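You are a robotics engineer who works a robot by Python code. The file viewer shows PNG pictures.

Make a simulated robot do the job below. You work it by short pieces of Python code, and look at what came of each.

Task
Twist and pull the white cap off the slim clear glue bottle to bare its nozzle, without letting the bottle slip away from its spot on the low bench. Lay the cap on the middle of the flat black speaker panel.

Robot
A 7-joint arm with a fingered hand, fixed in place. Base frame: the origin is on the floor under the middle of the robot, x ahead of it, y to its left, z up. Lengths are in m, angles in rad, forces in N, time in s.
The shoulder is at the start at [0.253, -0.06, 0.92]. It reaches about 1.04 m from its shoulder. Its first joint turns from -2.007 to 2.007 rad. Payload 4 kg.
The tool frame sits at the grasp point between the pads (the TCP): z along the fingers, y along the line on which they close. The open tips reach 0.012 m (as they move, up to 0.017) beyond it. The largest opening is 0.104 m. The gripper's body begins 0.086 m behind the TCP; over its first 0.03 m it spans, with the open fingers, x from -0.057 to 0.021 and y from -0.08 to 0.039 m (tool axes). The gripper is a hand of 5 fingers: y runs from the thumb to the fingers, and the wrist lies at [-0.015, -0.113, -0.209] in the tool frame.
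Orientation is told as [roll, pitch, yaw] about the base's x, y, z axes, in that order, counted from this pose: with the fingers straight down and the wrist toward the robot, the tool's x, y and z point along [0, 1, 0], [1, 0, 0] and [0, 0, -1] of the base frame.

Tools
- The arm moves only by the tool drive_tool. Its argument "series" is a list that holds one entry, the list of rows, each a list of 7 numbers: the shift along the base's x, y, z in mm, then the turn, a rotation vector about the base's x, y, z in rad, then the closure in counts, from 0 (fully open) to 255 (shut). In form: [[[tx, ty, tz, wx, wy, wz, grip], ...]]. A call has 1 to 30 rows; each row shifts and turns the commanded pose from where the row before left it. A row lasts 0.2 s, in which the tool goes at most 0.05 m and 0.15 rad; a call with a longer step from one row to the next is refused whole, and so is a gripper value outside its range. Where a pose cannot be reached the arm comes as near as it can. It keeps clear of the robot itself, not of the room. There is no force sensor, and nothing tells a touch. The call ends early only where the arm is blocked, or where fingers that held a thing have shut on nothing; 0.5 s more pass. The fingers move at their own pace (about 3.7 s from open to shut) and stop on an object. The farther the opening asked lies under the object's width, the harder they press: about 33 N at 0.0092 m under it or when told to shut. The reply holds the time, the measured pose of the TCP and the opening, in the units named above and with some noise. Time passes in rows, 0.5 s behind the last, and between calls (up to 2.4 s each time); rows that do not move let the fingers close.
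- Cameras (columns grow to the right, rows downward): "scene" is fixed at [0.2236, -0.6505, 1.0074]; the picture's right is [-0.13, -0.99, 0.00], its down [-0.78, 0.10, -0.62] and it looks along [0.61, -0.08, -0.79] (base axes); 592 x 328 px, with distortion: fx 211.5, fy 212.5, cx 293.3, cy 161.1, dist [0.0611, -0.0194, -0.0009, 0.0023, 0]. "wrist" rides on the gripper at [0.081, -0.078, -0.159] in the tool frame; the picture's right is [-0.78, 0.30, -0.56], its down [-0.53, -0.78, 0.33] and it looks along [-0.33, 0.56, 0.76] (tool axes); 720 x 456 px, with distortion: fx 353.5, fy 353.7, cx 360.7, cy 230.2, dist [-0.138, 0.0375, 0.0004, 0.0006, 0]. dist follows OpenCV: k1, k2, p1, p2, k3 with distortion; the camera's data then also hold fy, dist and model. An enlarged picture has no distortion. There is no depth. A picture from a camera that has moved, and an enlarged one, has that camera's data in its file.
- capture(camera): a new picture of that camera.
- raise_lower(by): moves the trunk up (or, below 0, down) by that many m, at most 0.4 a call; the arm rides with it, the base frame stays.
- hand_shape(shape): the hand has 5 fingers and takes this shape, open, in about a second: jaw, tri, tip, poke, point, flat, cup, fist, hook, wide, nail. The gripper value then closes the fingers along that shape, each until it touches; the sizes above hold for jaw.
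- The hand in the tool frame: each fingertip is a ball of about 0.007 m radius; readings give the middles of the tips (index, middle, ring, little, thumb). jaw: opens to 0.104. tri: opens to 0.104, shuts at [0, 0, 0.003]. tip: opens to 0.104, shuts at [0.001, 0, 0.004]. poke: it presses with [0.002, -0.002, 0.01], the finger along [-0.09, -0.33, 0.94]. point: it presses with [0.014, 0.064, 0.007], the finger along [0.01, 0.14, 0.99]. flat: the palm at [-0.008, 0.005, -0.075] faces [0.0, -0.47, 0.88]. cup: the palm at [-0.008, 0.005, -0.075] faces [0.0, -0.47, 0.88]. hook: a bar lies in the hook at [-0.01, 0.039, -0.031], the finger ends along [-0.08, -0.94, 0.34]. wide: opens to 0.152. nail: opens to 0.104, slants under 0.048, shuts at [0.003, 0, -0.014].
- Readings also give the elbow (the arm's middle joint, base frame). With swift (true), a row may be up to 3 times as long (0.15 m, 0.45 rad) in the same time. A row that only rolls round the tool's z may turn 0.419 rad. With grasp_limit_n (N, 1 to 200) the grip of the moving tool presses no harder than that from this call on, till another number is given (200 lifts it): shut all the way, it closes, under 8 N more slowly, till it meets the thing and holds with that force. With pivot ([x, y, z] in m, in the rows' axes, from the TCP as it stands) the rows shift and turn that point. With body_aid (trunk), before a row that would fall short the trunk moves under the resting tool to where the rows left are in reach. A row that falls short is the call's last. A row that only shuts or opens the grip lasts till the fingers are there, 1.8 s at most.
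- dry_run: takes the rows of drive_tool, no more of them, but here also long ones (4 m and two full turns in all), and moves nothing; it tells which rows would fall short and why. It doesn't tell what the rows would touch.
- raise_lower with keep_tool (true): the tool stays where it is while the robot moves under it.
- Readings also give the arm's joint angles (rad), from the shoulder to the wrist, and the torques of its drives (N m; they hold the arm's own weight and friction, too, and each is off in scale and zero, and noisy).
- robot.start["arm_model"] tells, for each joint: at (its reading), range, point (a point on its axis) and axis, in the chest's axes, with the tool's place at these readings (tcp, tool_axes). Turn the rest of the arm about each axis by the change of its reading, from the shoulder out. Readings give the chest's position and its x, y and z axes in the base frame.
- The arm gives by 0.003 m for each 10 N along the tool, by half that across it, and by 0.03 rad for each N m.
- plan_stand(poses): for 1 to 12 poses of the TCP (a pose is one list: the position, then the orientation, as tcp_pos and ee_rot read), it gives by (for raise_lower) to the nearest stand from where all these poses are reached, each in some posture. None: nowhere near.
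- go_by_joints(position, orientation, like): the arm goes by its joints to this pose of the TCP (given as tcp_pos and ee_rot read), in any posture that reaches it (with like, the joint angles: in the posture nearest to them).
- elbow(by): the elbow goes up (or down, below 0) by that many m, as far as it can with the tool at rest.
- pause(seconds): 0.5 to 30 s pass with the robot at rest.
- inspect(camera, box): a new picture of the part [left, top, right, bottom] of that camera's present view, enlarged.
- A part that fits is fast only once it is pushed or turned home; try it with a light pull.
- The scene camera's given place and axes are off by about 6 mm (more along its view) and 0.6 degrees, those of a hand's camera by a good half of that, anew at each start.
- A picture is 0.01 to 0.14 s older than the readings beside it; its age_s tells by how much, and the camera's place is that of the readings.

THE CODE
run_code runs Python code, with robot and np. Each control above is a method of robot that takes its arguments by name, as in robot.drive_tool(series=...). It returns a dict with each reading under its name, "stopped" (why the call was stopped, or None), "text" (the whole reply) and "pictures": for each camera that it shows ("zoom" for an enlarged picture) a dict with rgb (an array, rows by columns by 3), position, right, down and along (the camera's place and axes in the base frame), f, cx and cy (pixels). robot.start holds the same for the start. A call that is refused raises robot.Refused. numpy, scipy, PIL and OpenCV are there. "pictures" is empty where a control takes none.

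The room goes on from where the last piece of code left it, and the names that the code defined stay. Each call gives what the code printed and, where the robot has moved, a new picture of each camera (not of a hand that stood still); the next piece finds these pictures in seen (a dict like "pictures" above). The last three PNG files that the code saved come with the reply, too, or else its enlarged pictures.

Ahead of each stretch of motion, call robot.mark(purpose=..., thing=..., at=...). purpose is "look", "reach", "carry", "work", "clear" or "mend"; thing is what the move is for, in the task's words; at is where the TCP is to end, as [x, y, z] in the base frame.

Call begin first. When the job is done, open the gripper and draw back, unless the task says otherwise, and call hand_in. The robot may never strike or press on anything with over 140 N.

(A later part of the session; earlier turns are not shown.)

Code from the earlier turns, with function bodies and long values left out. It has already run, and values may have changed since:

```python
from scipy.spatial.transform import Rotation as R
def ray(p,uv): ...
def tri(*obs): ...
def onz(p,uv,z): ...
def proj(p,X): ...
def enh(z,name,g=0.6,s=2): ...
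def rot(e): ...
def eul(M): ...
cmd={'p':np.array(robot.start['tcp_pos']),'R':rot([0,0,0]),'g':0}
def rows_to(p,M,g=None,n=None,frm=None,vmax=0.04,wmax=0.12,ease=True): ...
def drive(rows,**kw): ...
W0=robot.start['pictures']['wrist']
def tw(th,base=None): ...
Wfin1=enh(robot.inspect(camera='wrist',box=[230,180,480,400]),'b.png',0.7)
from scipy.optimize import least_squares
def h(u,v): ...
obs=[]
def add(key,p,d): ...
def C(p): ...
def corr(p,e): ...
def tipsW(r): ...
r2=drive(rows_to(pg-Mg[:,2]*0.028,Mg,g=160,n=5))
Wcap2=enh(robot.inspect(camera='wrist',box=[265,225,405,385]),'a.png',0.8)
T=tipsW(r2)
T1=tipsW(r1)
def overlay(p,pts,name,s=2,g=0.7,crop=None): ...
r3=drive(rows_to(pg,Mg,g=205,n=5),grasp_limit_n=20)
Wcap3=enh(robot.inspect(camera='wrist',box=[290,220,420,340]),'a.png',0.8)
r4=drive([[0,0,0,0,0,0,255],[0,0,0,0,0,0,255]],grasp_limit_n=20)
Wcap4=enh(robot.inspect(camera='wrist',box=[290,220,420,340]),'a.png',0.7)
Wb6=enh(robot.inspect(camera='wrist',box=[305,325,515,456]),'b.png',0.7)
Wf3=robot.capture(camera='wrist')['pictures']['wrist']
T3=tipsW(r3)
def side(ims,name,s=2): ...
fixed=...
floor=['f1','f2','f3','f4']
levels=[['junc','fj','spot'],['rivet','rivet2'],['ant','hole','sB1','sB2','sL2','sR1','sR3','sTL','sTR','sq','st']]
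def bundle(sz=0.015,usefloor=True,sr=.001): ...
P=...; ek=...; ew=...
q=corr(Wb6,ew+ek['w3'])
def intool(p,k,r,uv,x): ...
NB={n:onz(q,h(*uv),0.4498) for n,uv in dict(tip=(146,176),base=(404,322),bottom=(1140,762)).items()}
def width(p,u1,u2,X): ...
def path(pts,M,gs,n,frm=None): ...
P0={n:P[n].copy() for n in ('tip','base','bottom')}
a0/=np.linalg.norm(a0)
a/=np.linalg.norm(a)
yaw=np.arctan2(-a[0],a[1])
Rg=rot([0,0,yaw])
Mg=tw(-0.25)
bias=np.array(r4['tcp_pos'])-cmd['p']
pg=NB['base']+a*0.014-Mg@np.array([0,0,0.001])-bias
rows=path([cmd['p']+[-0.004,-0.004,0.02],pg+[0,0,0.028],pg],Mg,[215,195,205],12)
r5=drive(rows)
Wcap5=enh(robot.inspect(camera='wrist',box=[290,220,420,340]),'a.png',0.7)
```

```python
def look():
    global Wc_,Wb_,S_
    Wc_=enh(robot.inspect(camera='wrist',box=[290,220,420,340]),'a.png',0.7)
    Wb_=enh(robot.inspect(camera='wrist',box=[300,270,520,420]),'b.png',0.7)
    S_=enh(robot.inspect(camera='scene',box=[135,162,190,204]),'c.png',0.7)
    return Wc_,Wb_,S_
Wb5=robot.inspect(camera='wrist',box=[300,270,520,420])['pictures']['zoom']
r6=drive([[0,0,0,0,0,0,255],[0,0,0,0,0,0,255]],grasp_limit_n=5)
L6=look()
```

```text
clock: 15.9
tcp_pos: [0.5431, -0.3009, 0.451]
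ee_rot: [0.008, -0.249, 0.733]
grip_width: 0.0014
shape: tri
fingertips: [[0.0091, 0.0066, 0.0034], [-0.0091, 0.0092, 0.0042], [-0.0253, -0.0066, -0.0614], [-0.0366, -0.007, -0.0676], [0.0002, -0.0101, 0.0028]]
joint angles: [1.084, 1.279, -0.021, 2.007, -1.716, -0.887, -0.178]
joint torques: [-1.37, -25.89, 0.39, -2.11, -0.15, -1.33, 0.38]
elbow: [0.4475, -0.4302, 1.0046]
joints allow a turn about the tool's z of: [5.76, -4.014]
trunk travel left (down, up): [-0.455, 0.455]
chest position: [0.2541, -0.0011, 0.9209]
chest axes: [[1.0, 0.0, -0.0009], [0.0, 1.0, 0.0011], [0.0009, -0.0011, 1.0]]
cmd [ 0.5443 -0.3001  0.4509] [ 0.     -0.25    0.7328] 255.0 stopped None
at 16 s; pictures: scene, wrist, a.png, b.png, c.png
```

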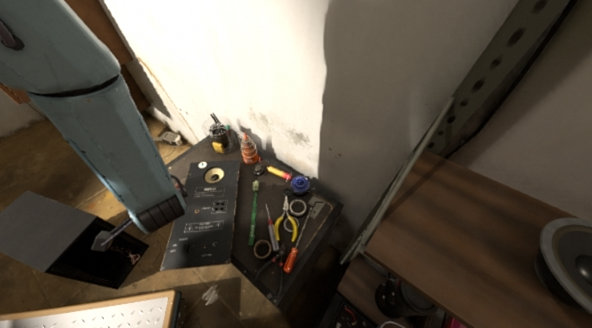

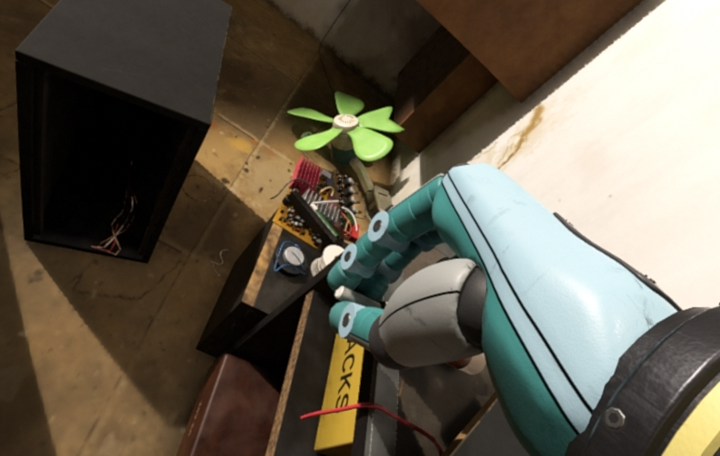

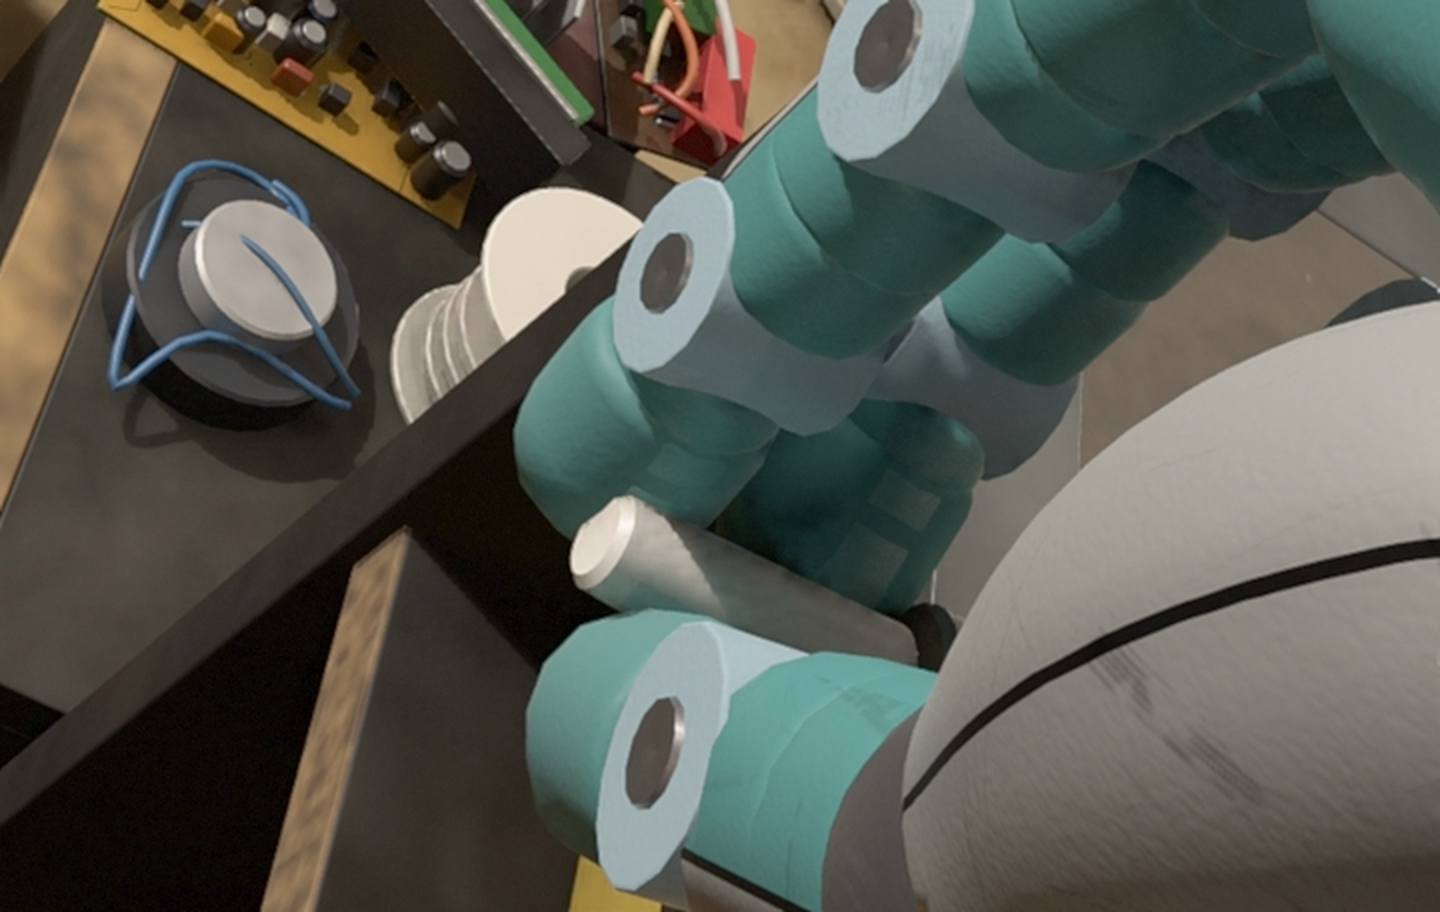

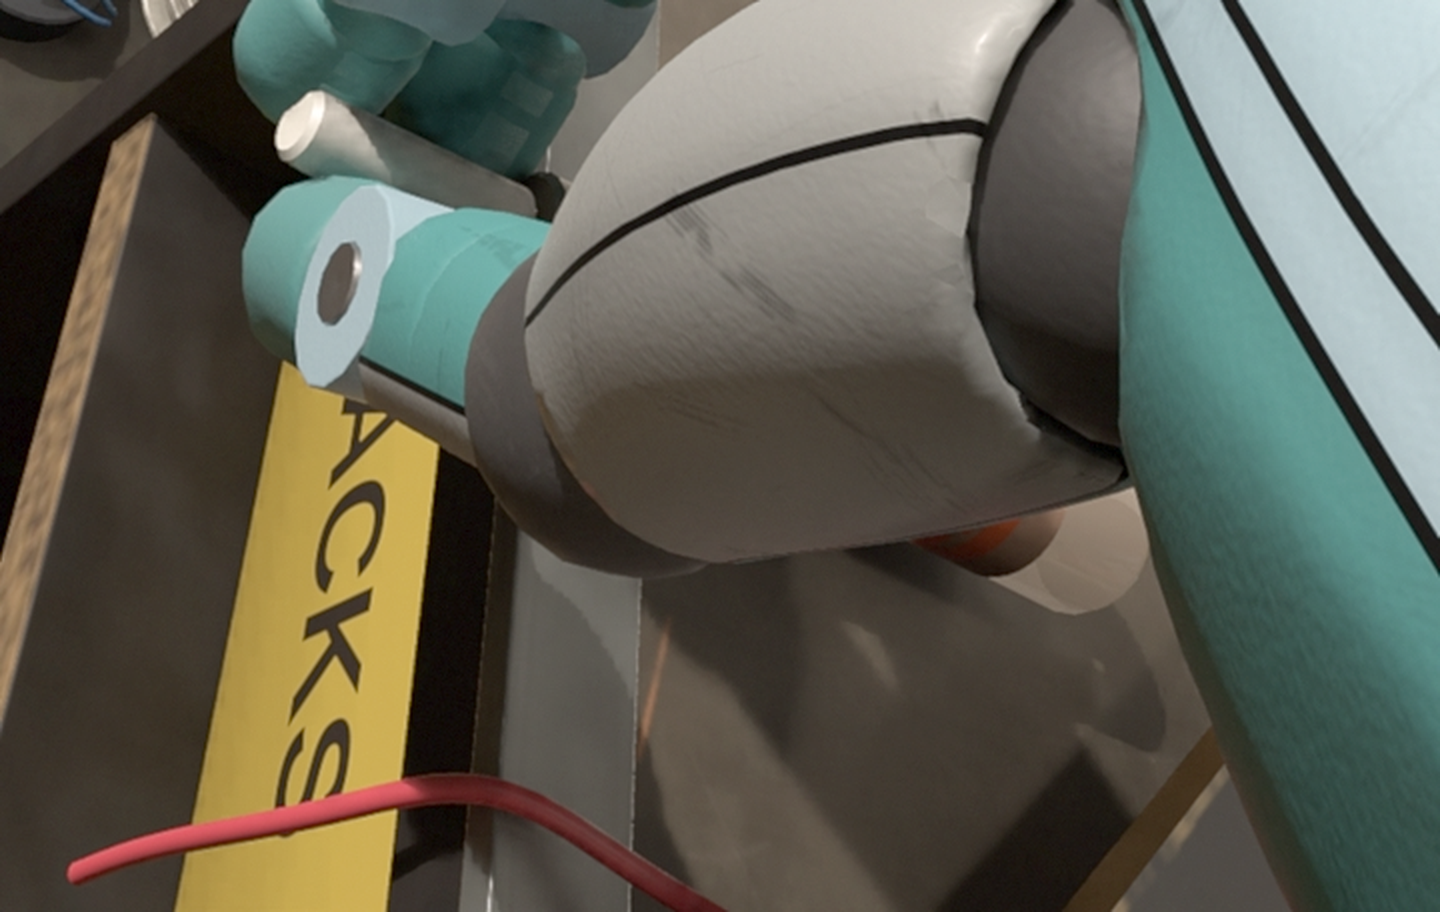

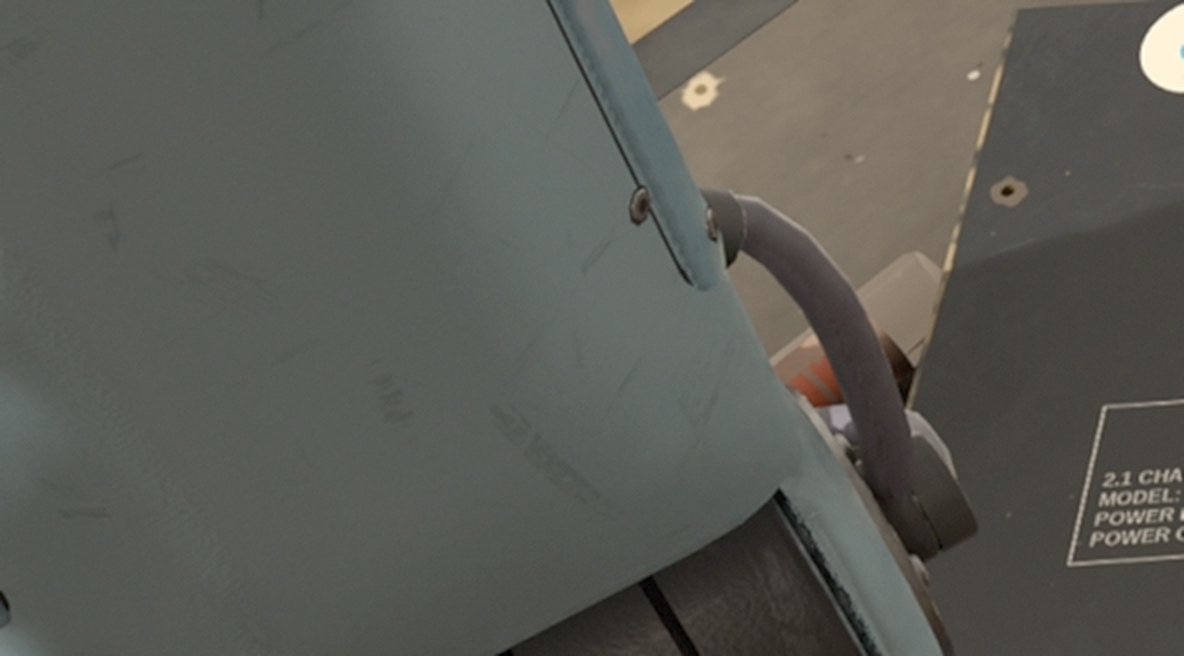

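```python
ct=onz(corr(L6[0],ew),h(601,543),0.4498);cb=onz(corr(L6[1],ew),h(1092,552),0.4498)
an=(ct-cb)/np.linalg.norm(ct-cb);print(ct,cb,np.linalg.norm(ct-cb),an)
dyaw=np.arctan2(-a0[0],a0[1])-np.arctan2(-an[0],an[1]);print('dyaw',dyaw)
Q=R.from_rotvec([0,0,dyaw]).as_matrix()
pt=P0['tip']+Q@(cmd['p']-ct);pt[2]=cmd['p'][2]
print(pt,'edge along a from base',(P['fj']-P0['base'])@a0,(P['corner']-P0['base'])@a0,(P['rivet']-P0['base'])@a0,(P['rivet2']-P0['base'])@a0)
robot.mark(purpose='mend',thing='glue bottle back to its spot',at=pt.tolist())
r7=drive(rows_to(pt,Q@cmd['R'],n=7))
a=a0
L7=look()
```

```text
[ 0.5371 -0.2928  0.4498] [ 0.6165 -0.3724  0.4498] 0.11240648087139846 [-0.706   0.7082  0.    ]
dyaw 0.0043094368420073526
[ 0.5682 -0.2729  0.4509] edge along a from base -0.01465480551385256 -0.014580238381440118 -0.0209265058191938 -0.020628775458884526
clock: 18.0
tcp_pos: [0.567, -0.2719, 0.4512]
ee_rot: [0.008, -0.249, 0.733]
grip_width: 0.0002
shape: tri
fingertips: [[0.0091, 0.0066, 0.0034], [-0.0088, 0.0088, 0.0041], [-0.024, -0.005, -0.064], [-0.036, -0.0054, -0.069], [0.0002, -0.01, 0.0044]]
joint angles: [1.056, 1.278, 0.037, 2.039, -1.639, -0.836, -0.213]
joint torques: [-1.56, -25.51, 1.2, -2.32, -0.1, -1.18, 0.39]
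elbow: [0.4609, -0.4202, 1.0042]
joints allow a turn about the tool's z of: [5.76, -4.189]
trunk travel left (down, up): [-0.455, 0.455]
chest position: [0.2528, -0.0003, 0.9186]
chest axes: [[1.0, 0.0, -0.001], [0.0, 1.0, 0.0011], [0.001, -0.0011, 1.0]]
cmd [ 0.5682 -0.2729  0.4509] [-0.     -0.25    0.7371] 255.0 stopped None
at 18 s; pictures: scene, wrist, a.png, b.png, c.png
```

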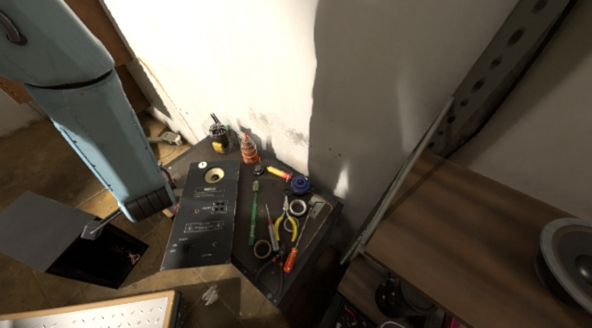

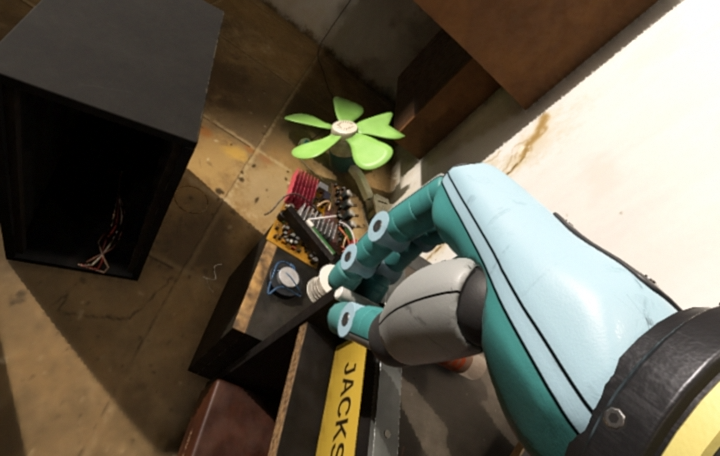

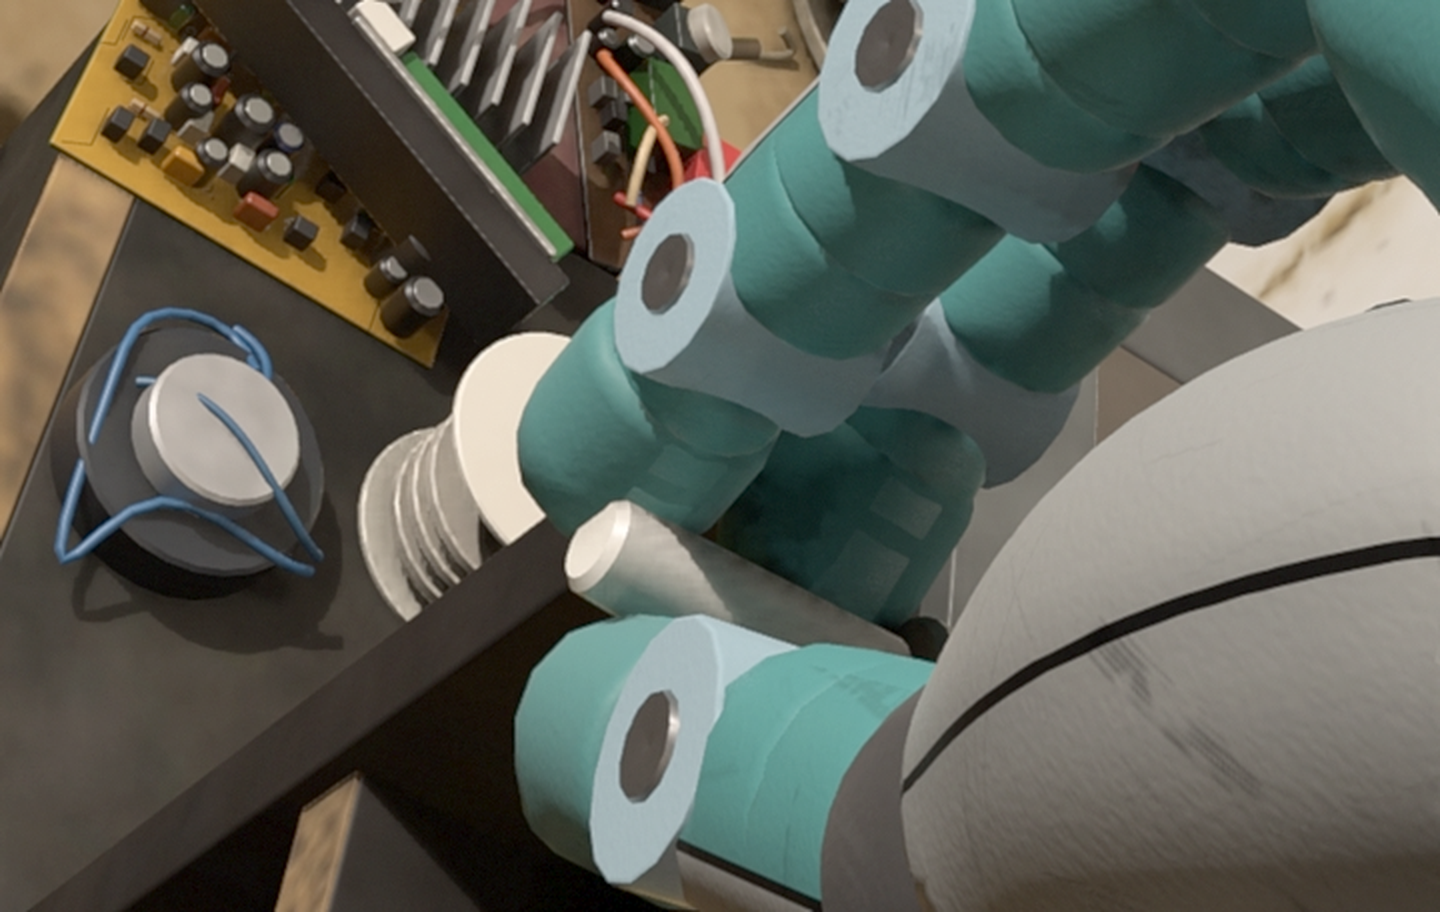

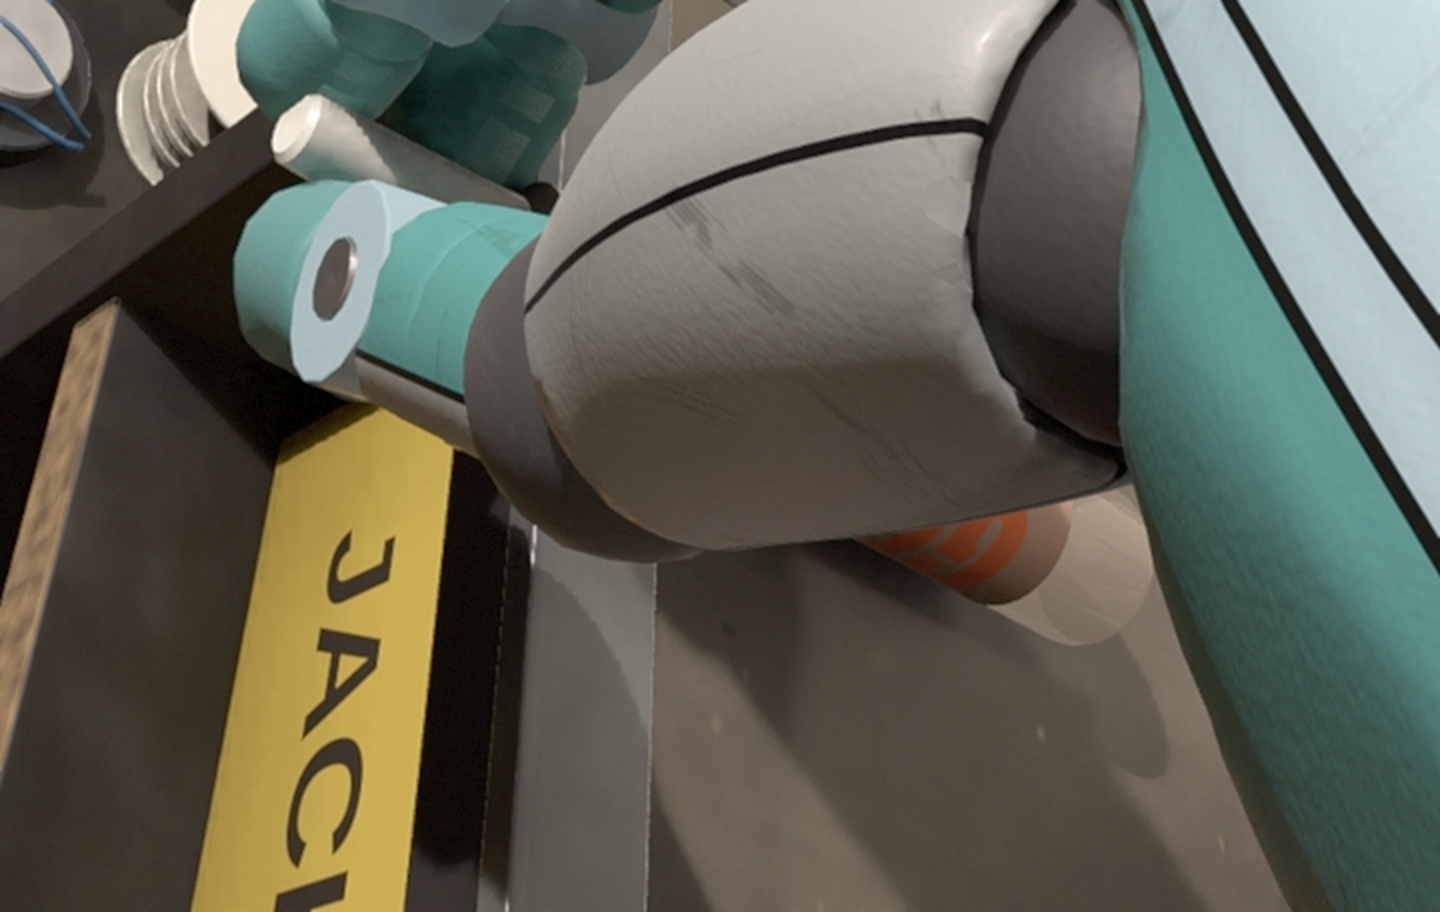

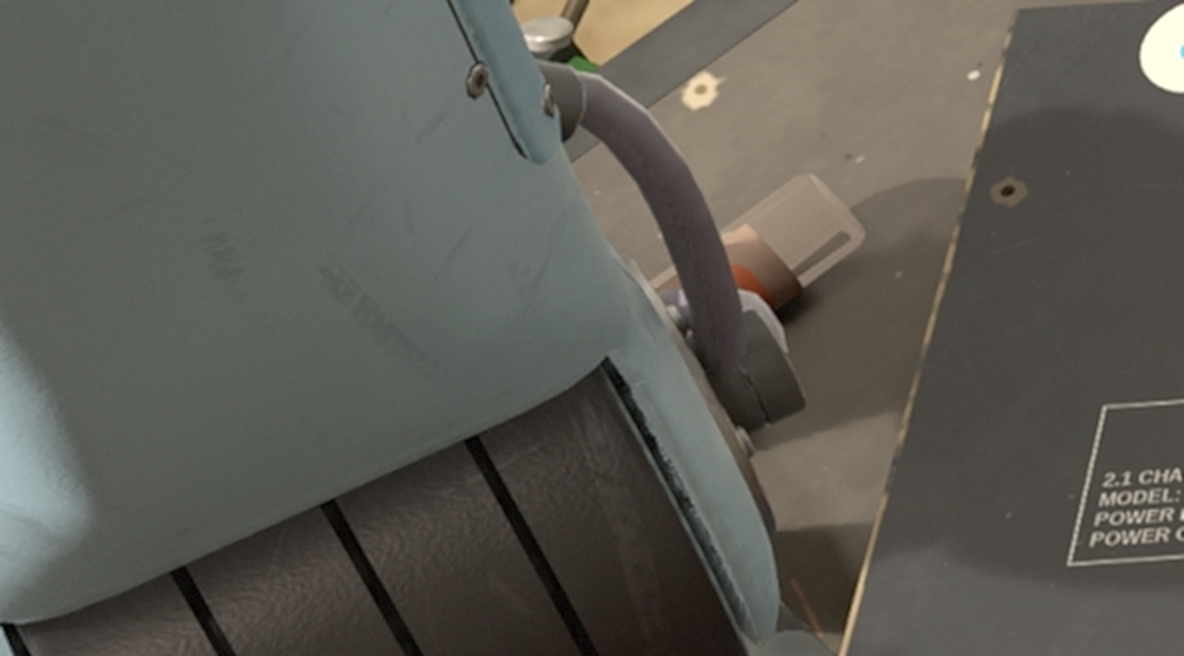

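```python
robot.mark(purpose='work',thing='white cap of the glue bottle',at=cmd['p'].tolist())
r8=drive([[0,0,0,0,0,0,255],[0,0,0,0,0,0,255]],grasp_limit_n=12)
L8=look()
```

```text
clock: 18.7
tcp_pos: [0.5671, -0.2719, 0.4513]
ee_rot: [0.008, -0.249, 0.733]
grip_width: 0.0003
shape: tri
fingertips: [[0.0092, 0.0058, 0.0037], [-0.0084, 0.0079, 0.004], [-0.0252, -0.0039, -0.065], [-0.0366, -0.0054, -0.0695], [-0.0001, -0.0092, 0.0028]]
joint angles: [1.056, 1.278, 0.037, 2.039, -1.639, -0.836, -0.213]
joint torques: [-1.96, -25.35, 1.48, -1.35, -0.11, -1.3, 0.3]
elbow: [0.4609, -0.4202, 1.0042]
joints allow a turn about the tool's z of: [5.76, -4.189]
trunk travel left (down, up): [-0.455, 0.455]
chest position: [0.2528, -0.0003, 0.9186]
chest axes: [[1.0, 0.0, -0.001], [0.0, 1.0, 0.0011], [0.001, -0.0011, 1.0]]
cmd [ 0.5682 -0.2729  0.4509] [-0.     -0.25    0.7371] 255.0 stopped None
at 19 s; pictures: scene, wrist, a.png, b.png, c.png
```

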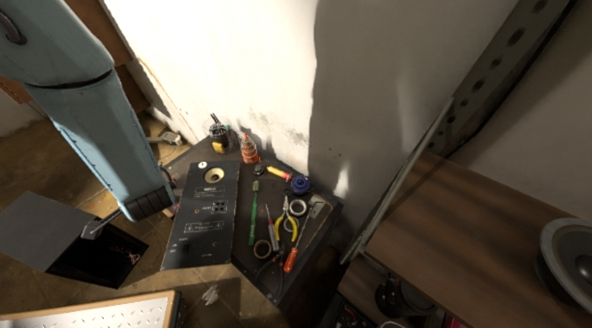

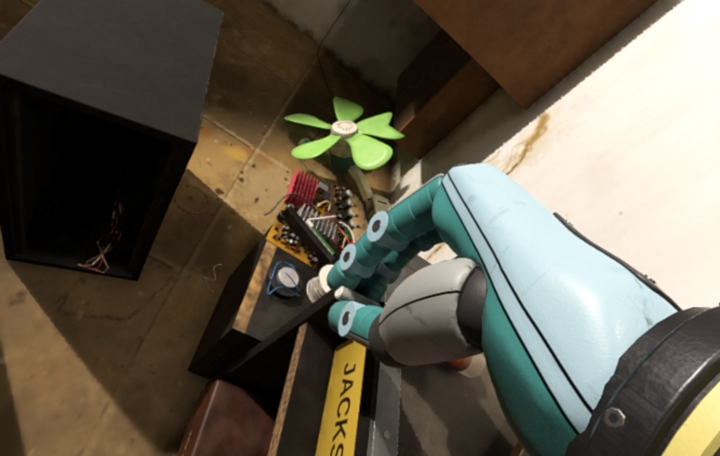

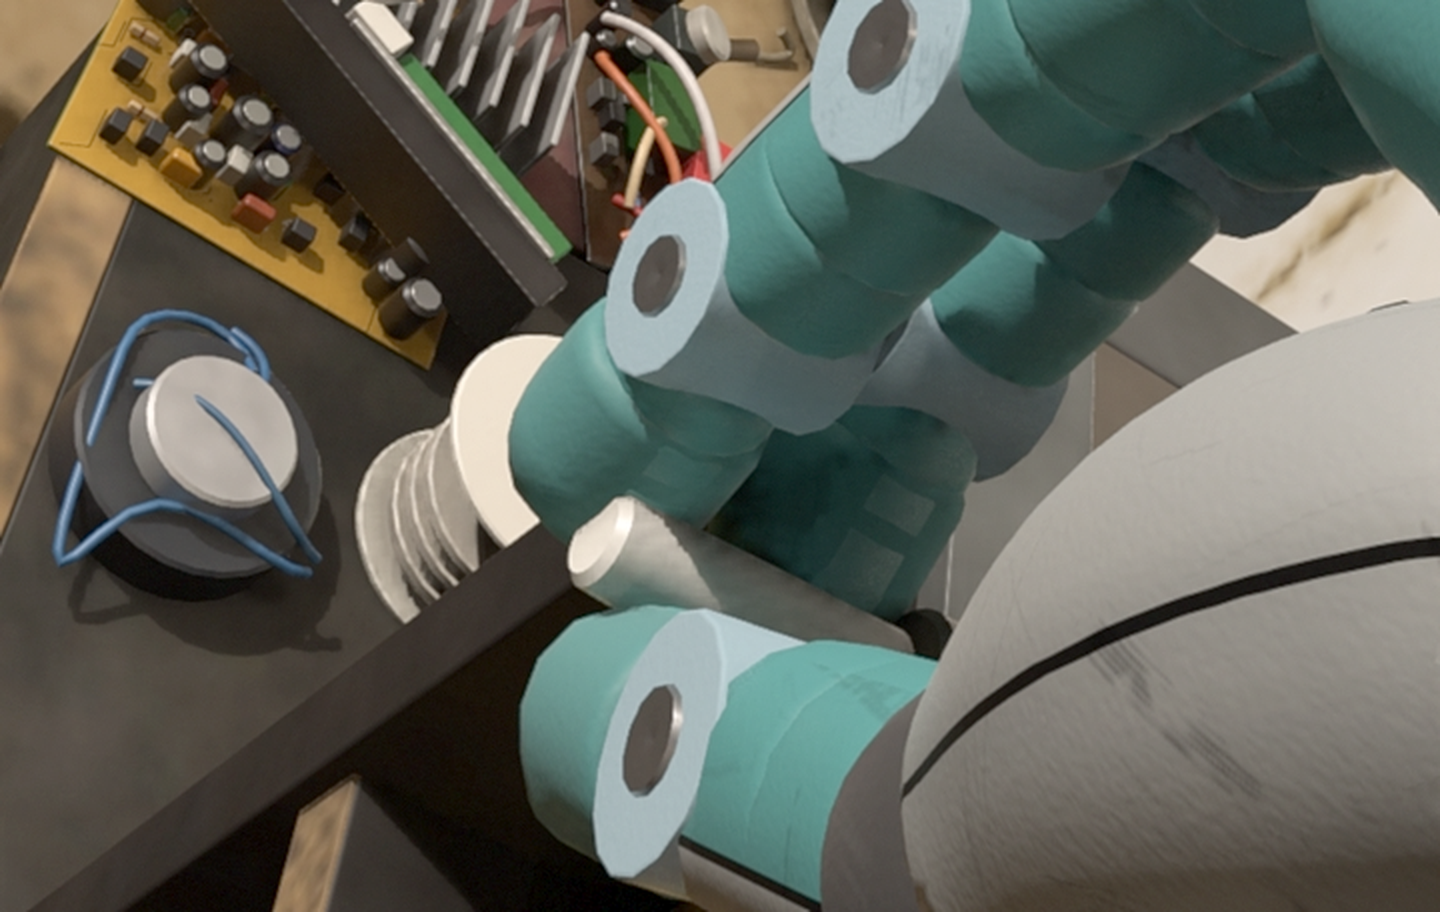

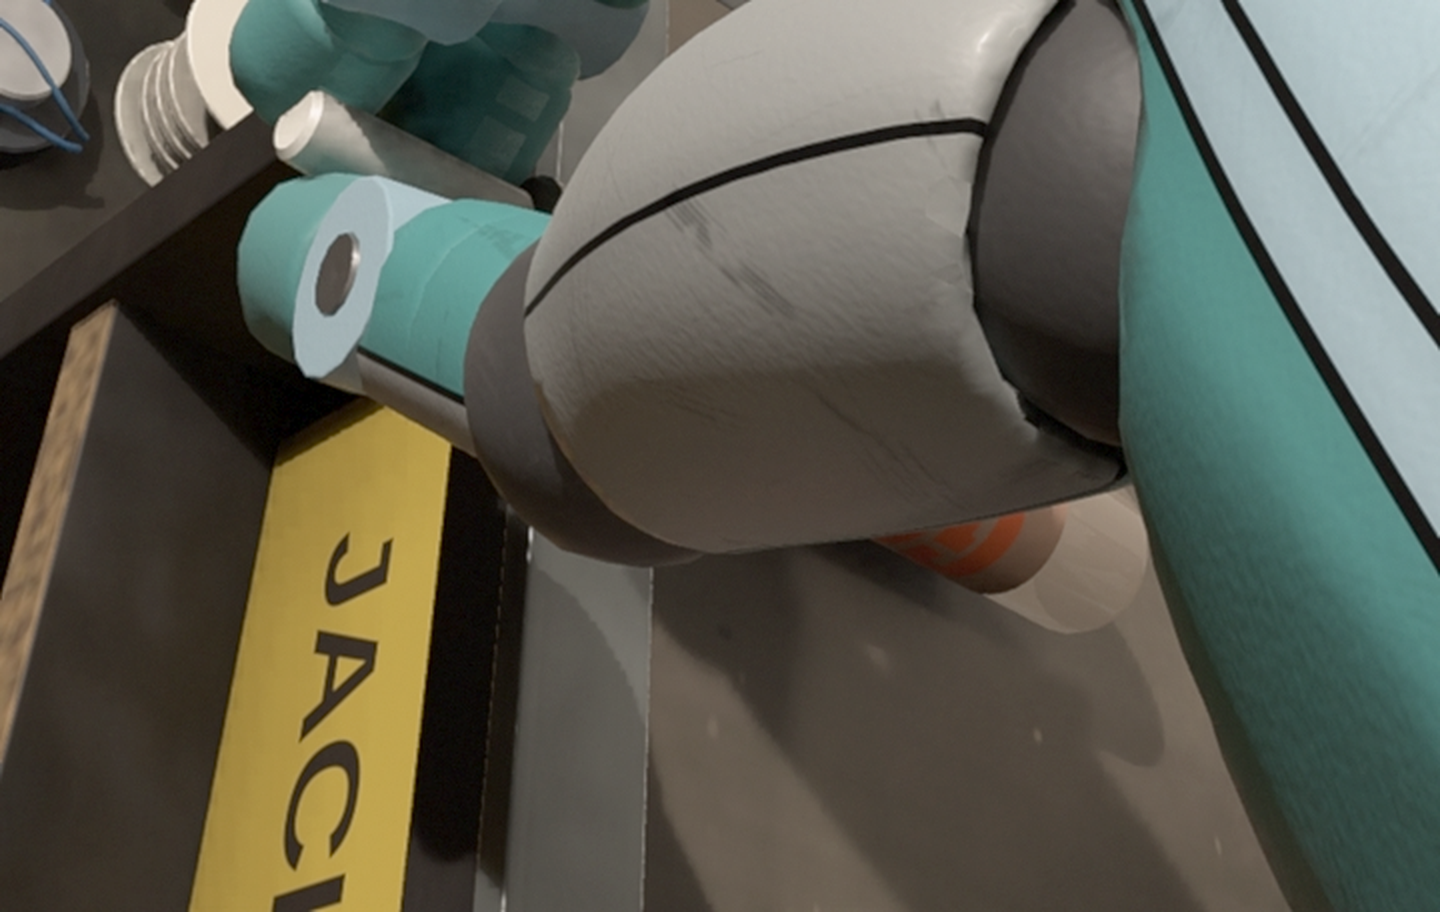

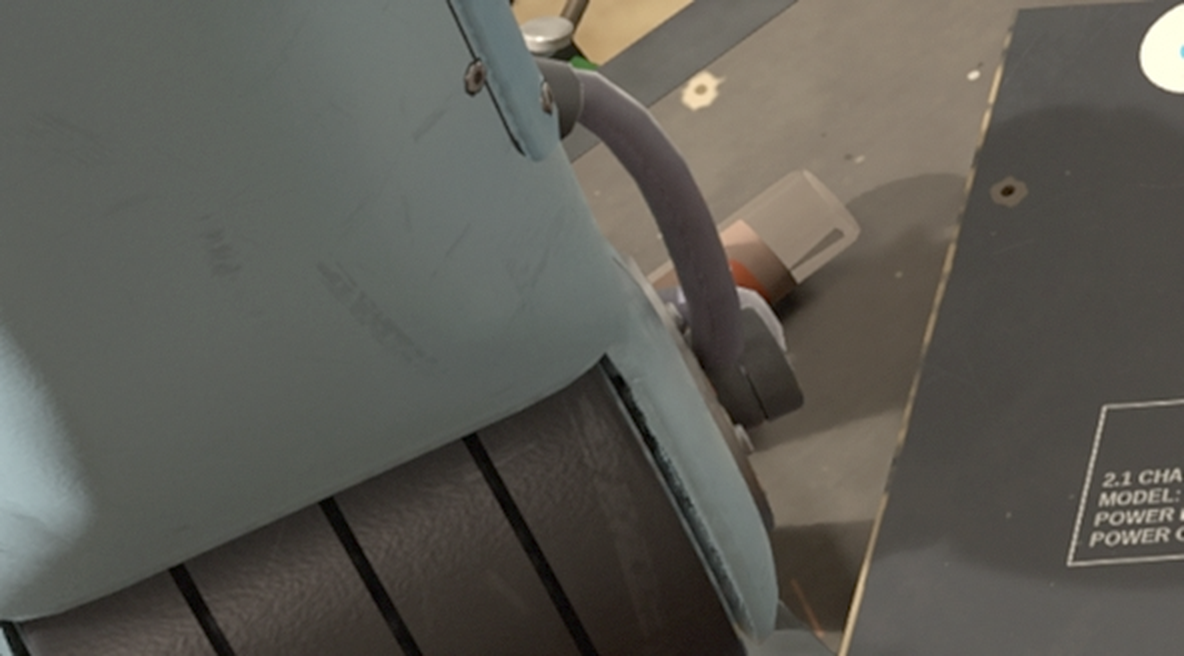

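```python
a=np.array([-0.695,0.719,0.0]);yp=np.array([a[1],-a[0],0])
rows=[[0,0,-0.5,*(yp*0.03),255]]*2+[[0,0,0,*(a*w),255] for w in (0.05,0.1,0.1,0.1,0.1,0.05)]
r9=drive(rows,grasp_limit_n=20)
L9=look()
```

```text
clock: 20.9
tcp_pos: [0.5677, -0.273, 0.4506]
ee_rot: [0.04, 0.25, 0.717]
grip_width: 0.0001
shape: tri
fingertips: [[0.0084, 0.0047, 0.0043], [-0.0097, 0.0063, 0.0033], [-0.0253, -0.0037, -0.0669], [-0.0369, -0.0064, -0.071], [0.0009, -0.0045, 0.0014]]
joint angles: [0.749, 1.141, -0.007, 2.135, -1.248, -0.428, -0.23]
joint torques: [-2.4, -25.51, -0.01, -2.11, -0.02, -0.88, 0.27]
elbow: [0.5468, -0.3351, 1.0602]
joints allow a turn about the tool's z of: [6.283, 0.0]
trunk travel left (down, up): [-0.455, 0.455]
chest position: [0.2529, -0.0001, 0.9186]
chest axes: [[1.0, 0.0, -0.0011], [0.0, 1.0, 0.0009], [0.0011, -0.0009, 1.0]]
cmd [ 0.5682 -0.2729  0.4499] [0.0388 0.2518 0.7218] 255.0 stopped None
at 21 s; pictures: scene, wrist, a.png, b.png, c.png
```

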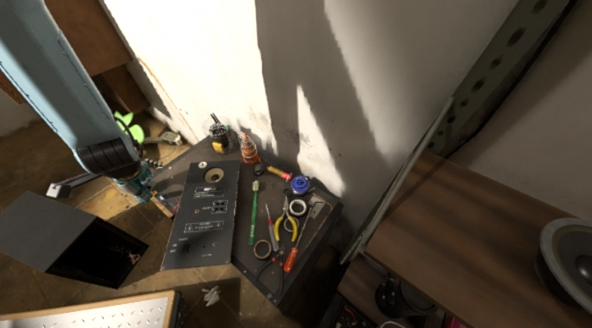

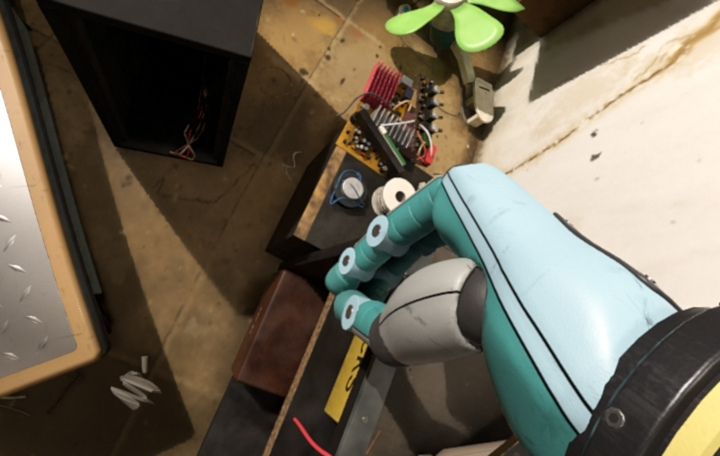

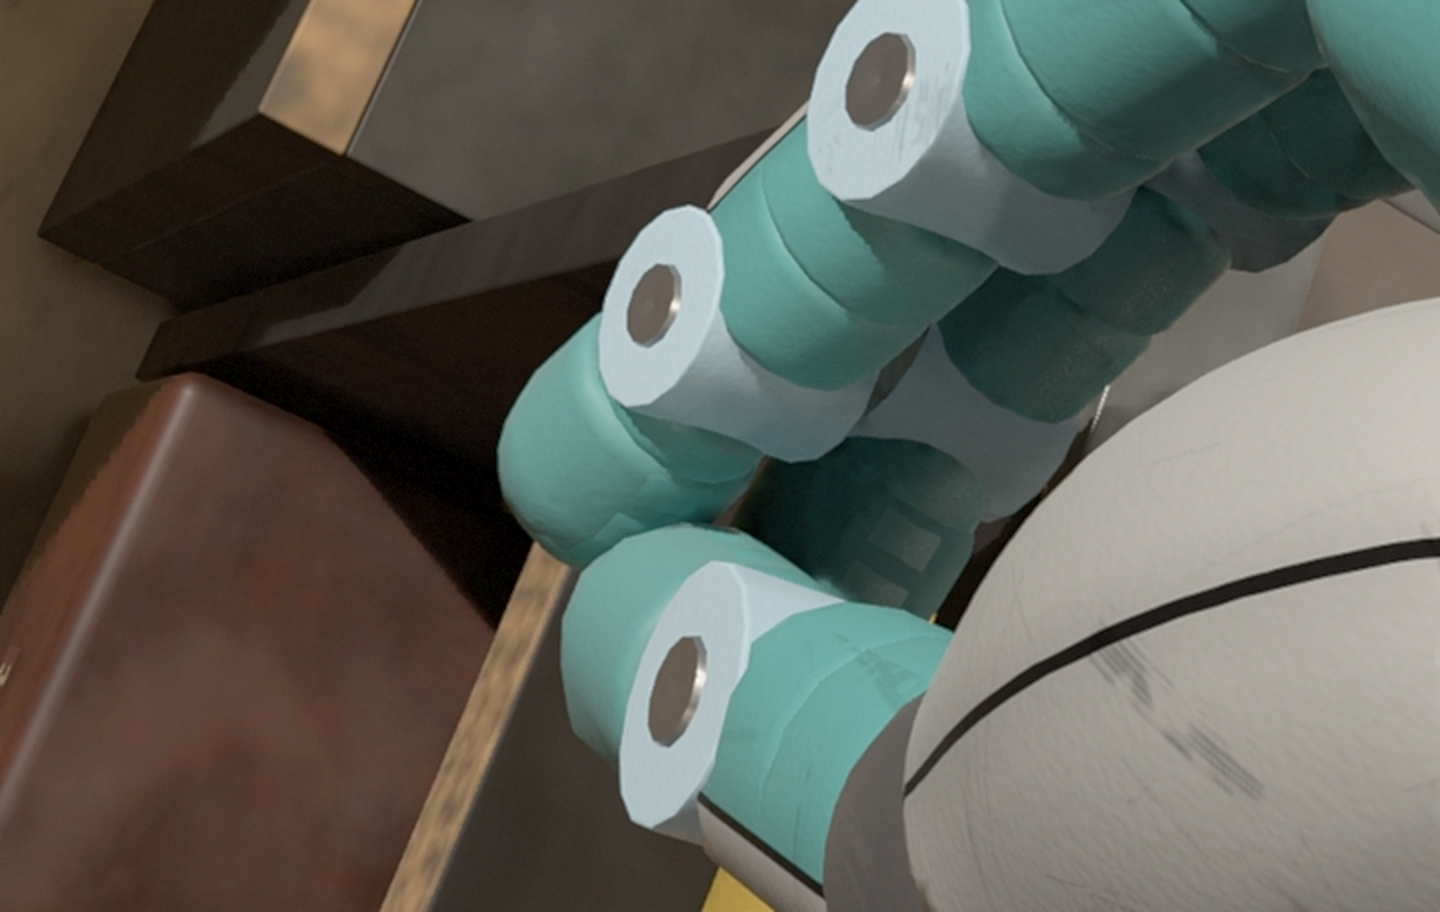

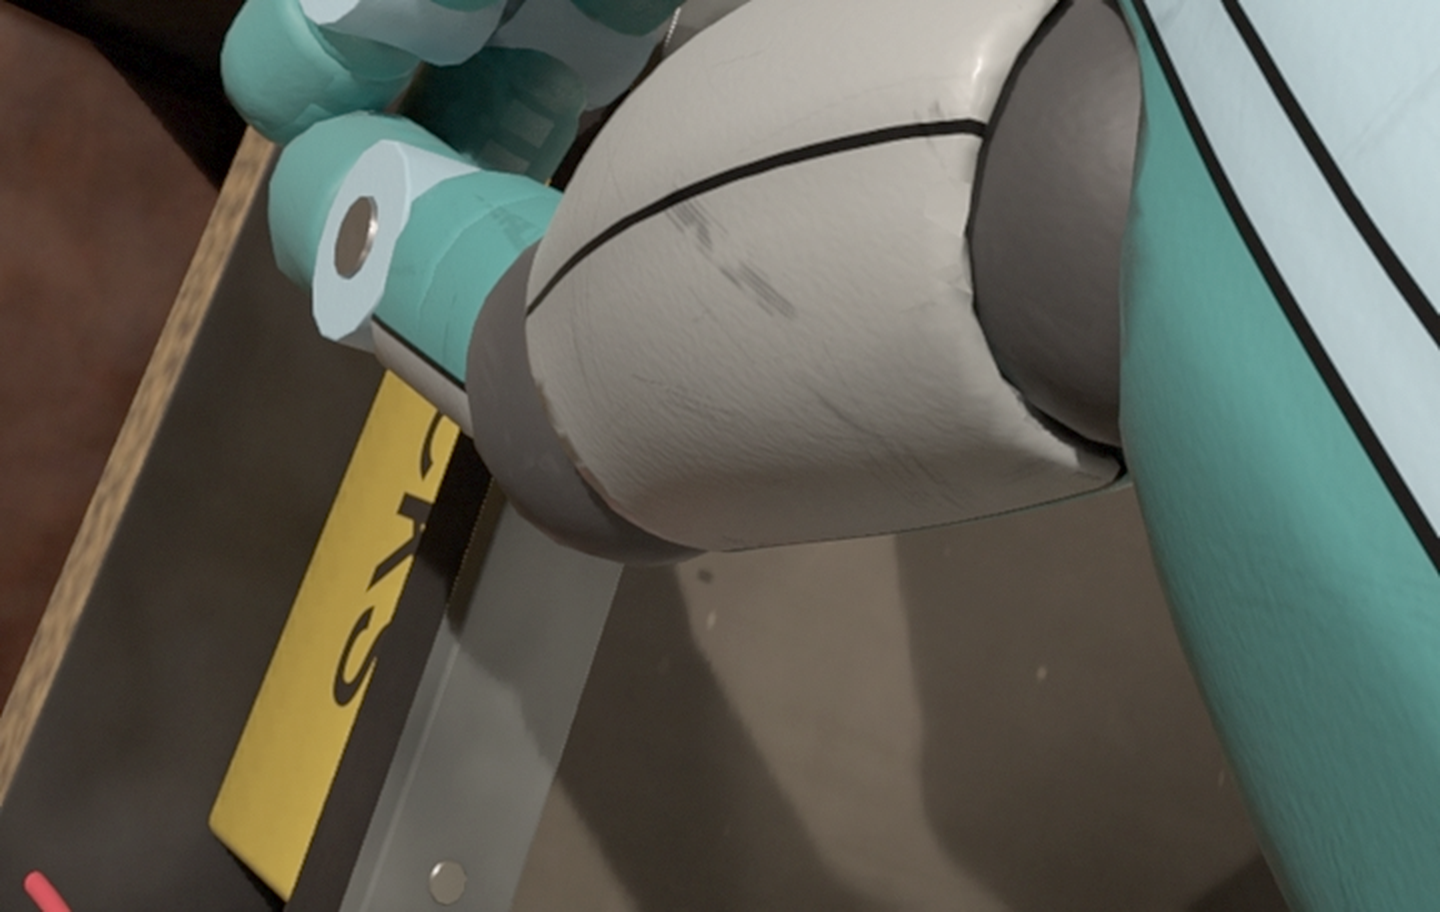

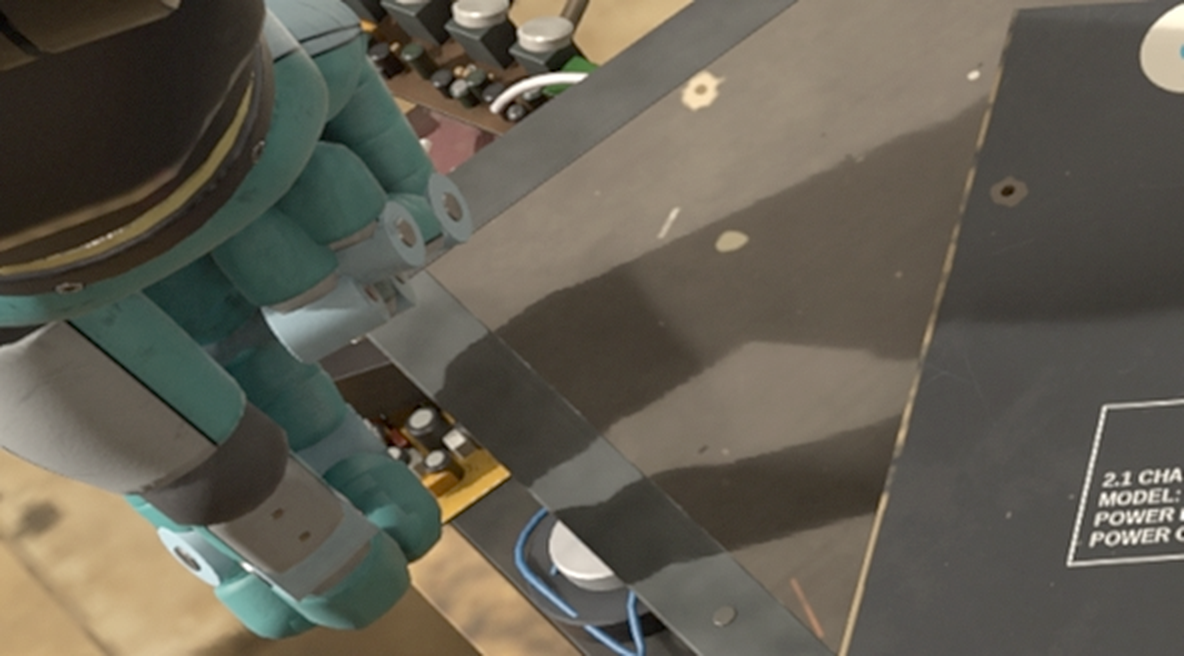

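```python
Wf9=seen['wrist'];Sf9=seen['scene']
Sp9=enh(robot.inspect(camera='scene',box=[150,150,260,280]),'a.png',0.6)
Sq9=enh(robot.inspect(camera='scene',box=[170,105,280,185]),'b.png',0.6)
Wq9=enh(robot.inspect(camera='wrist',box=[340,340,560,456]),'c.png',0.5)
```

```text
at 21 s; pictures: a.png, b.png, c.png
```

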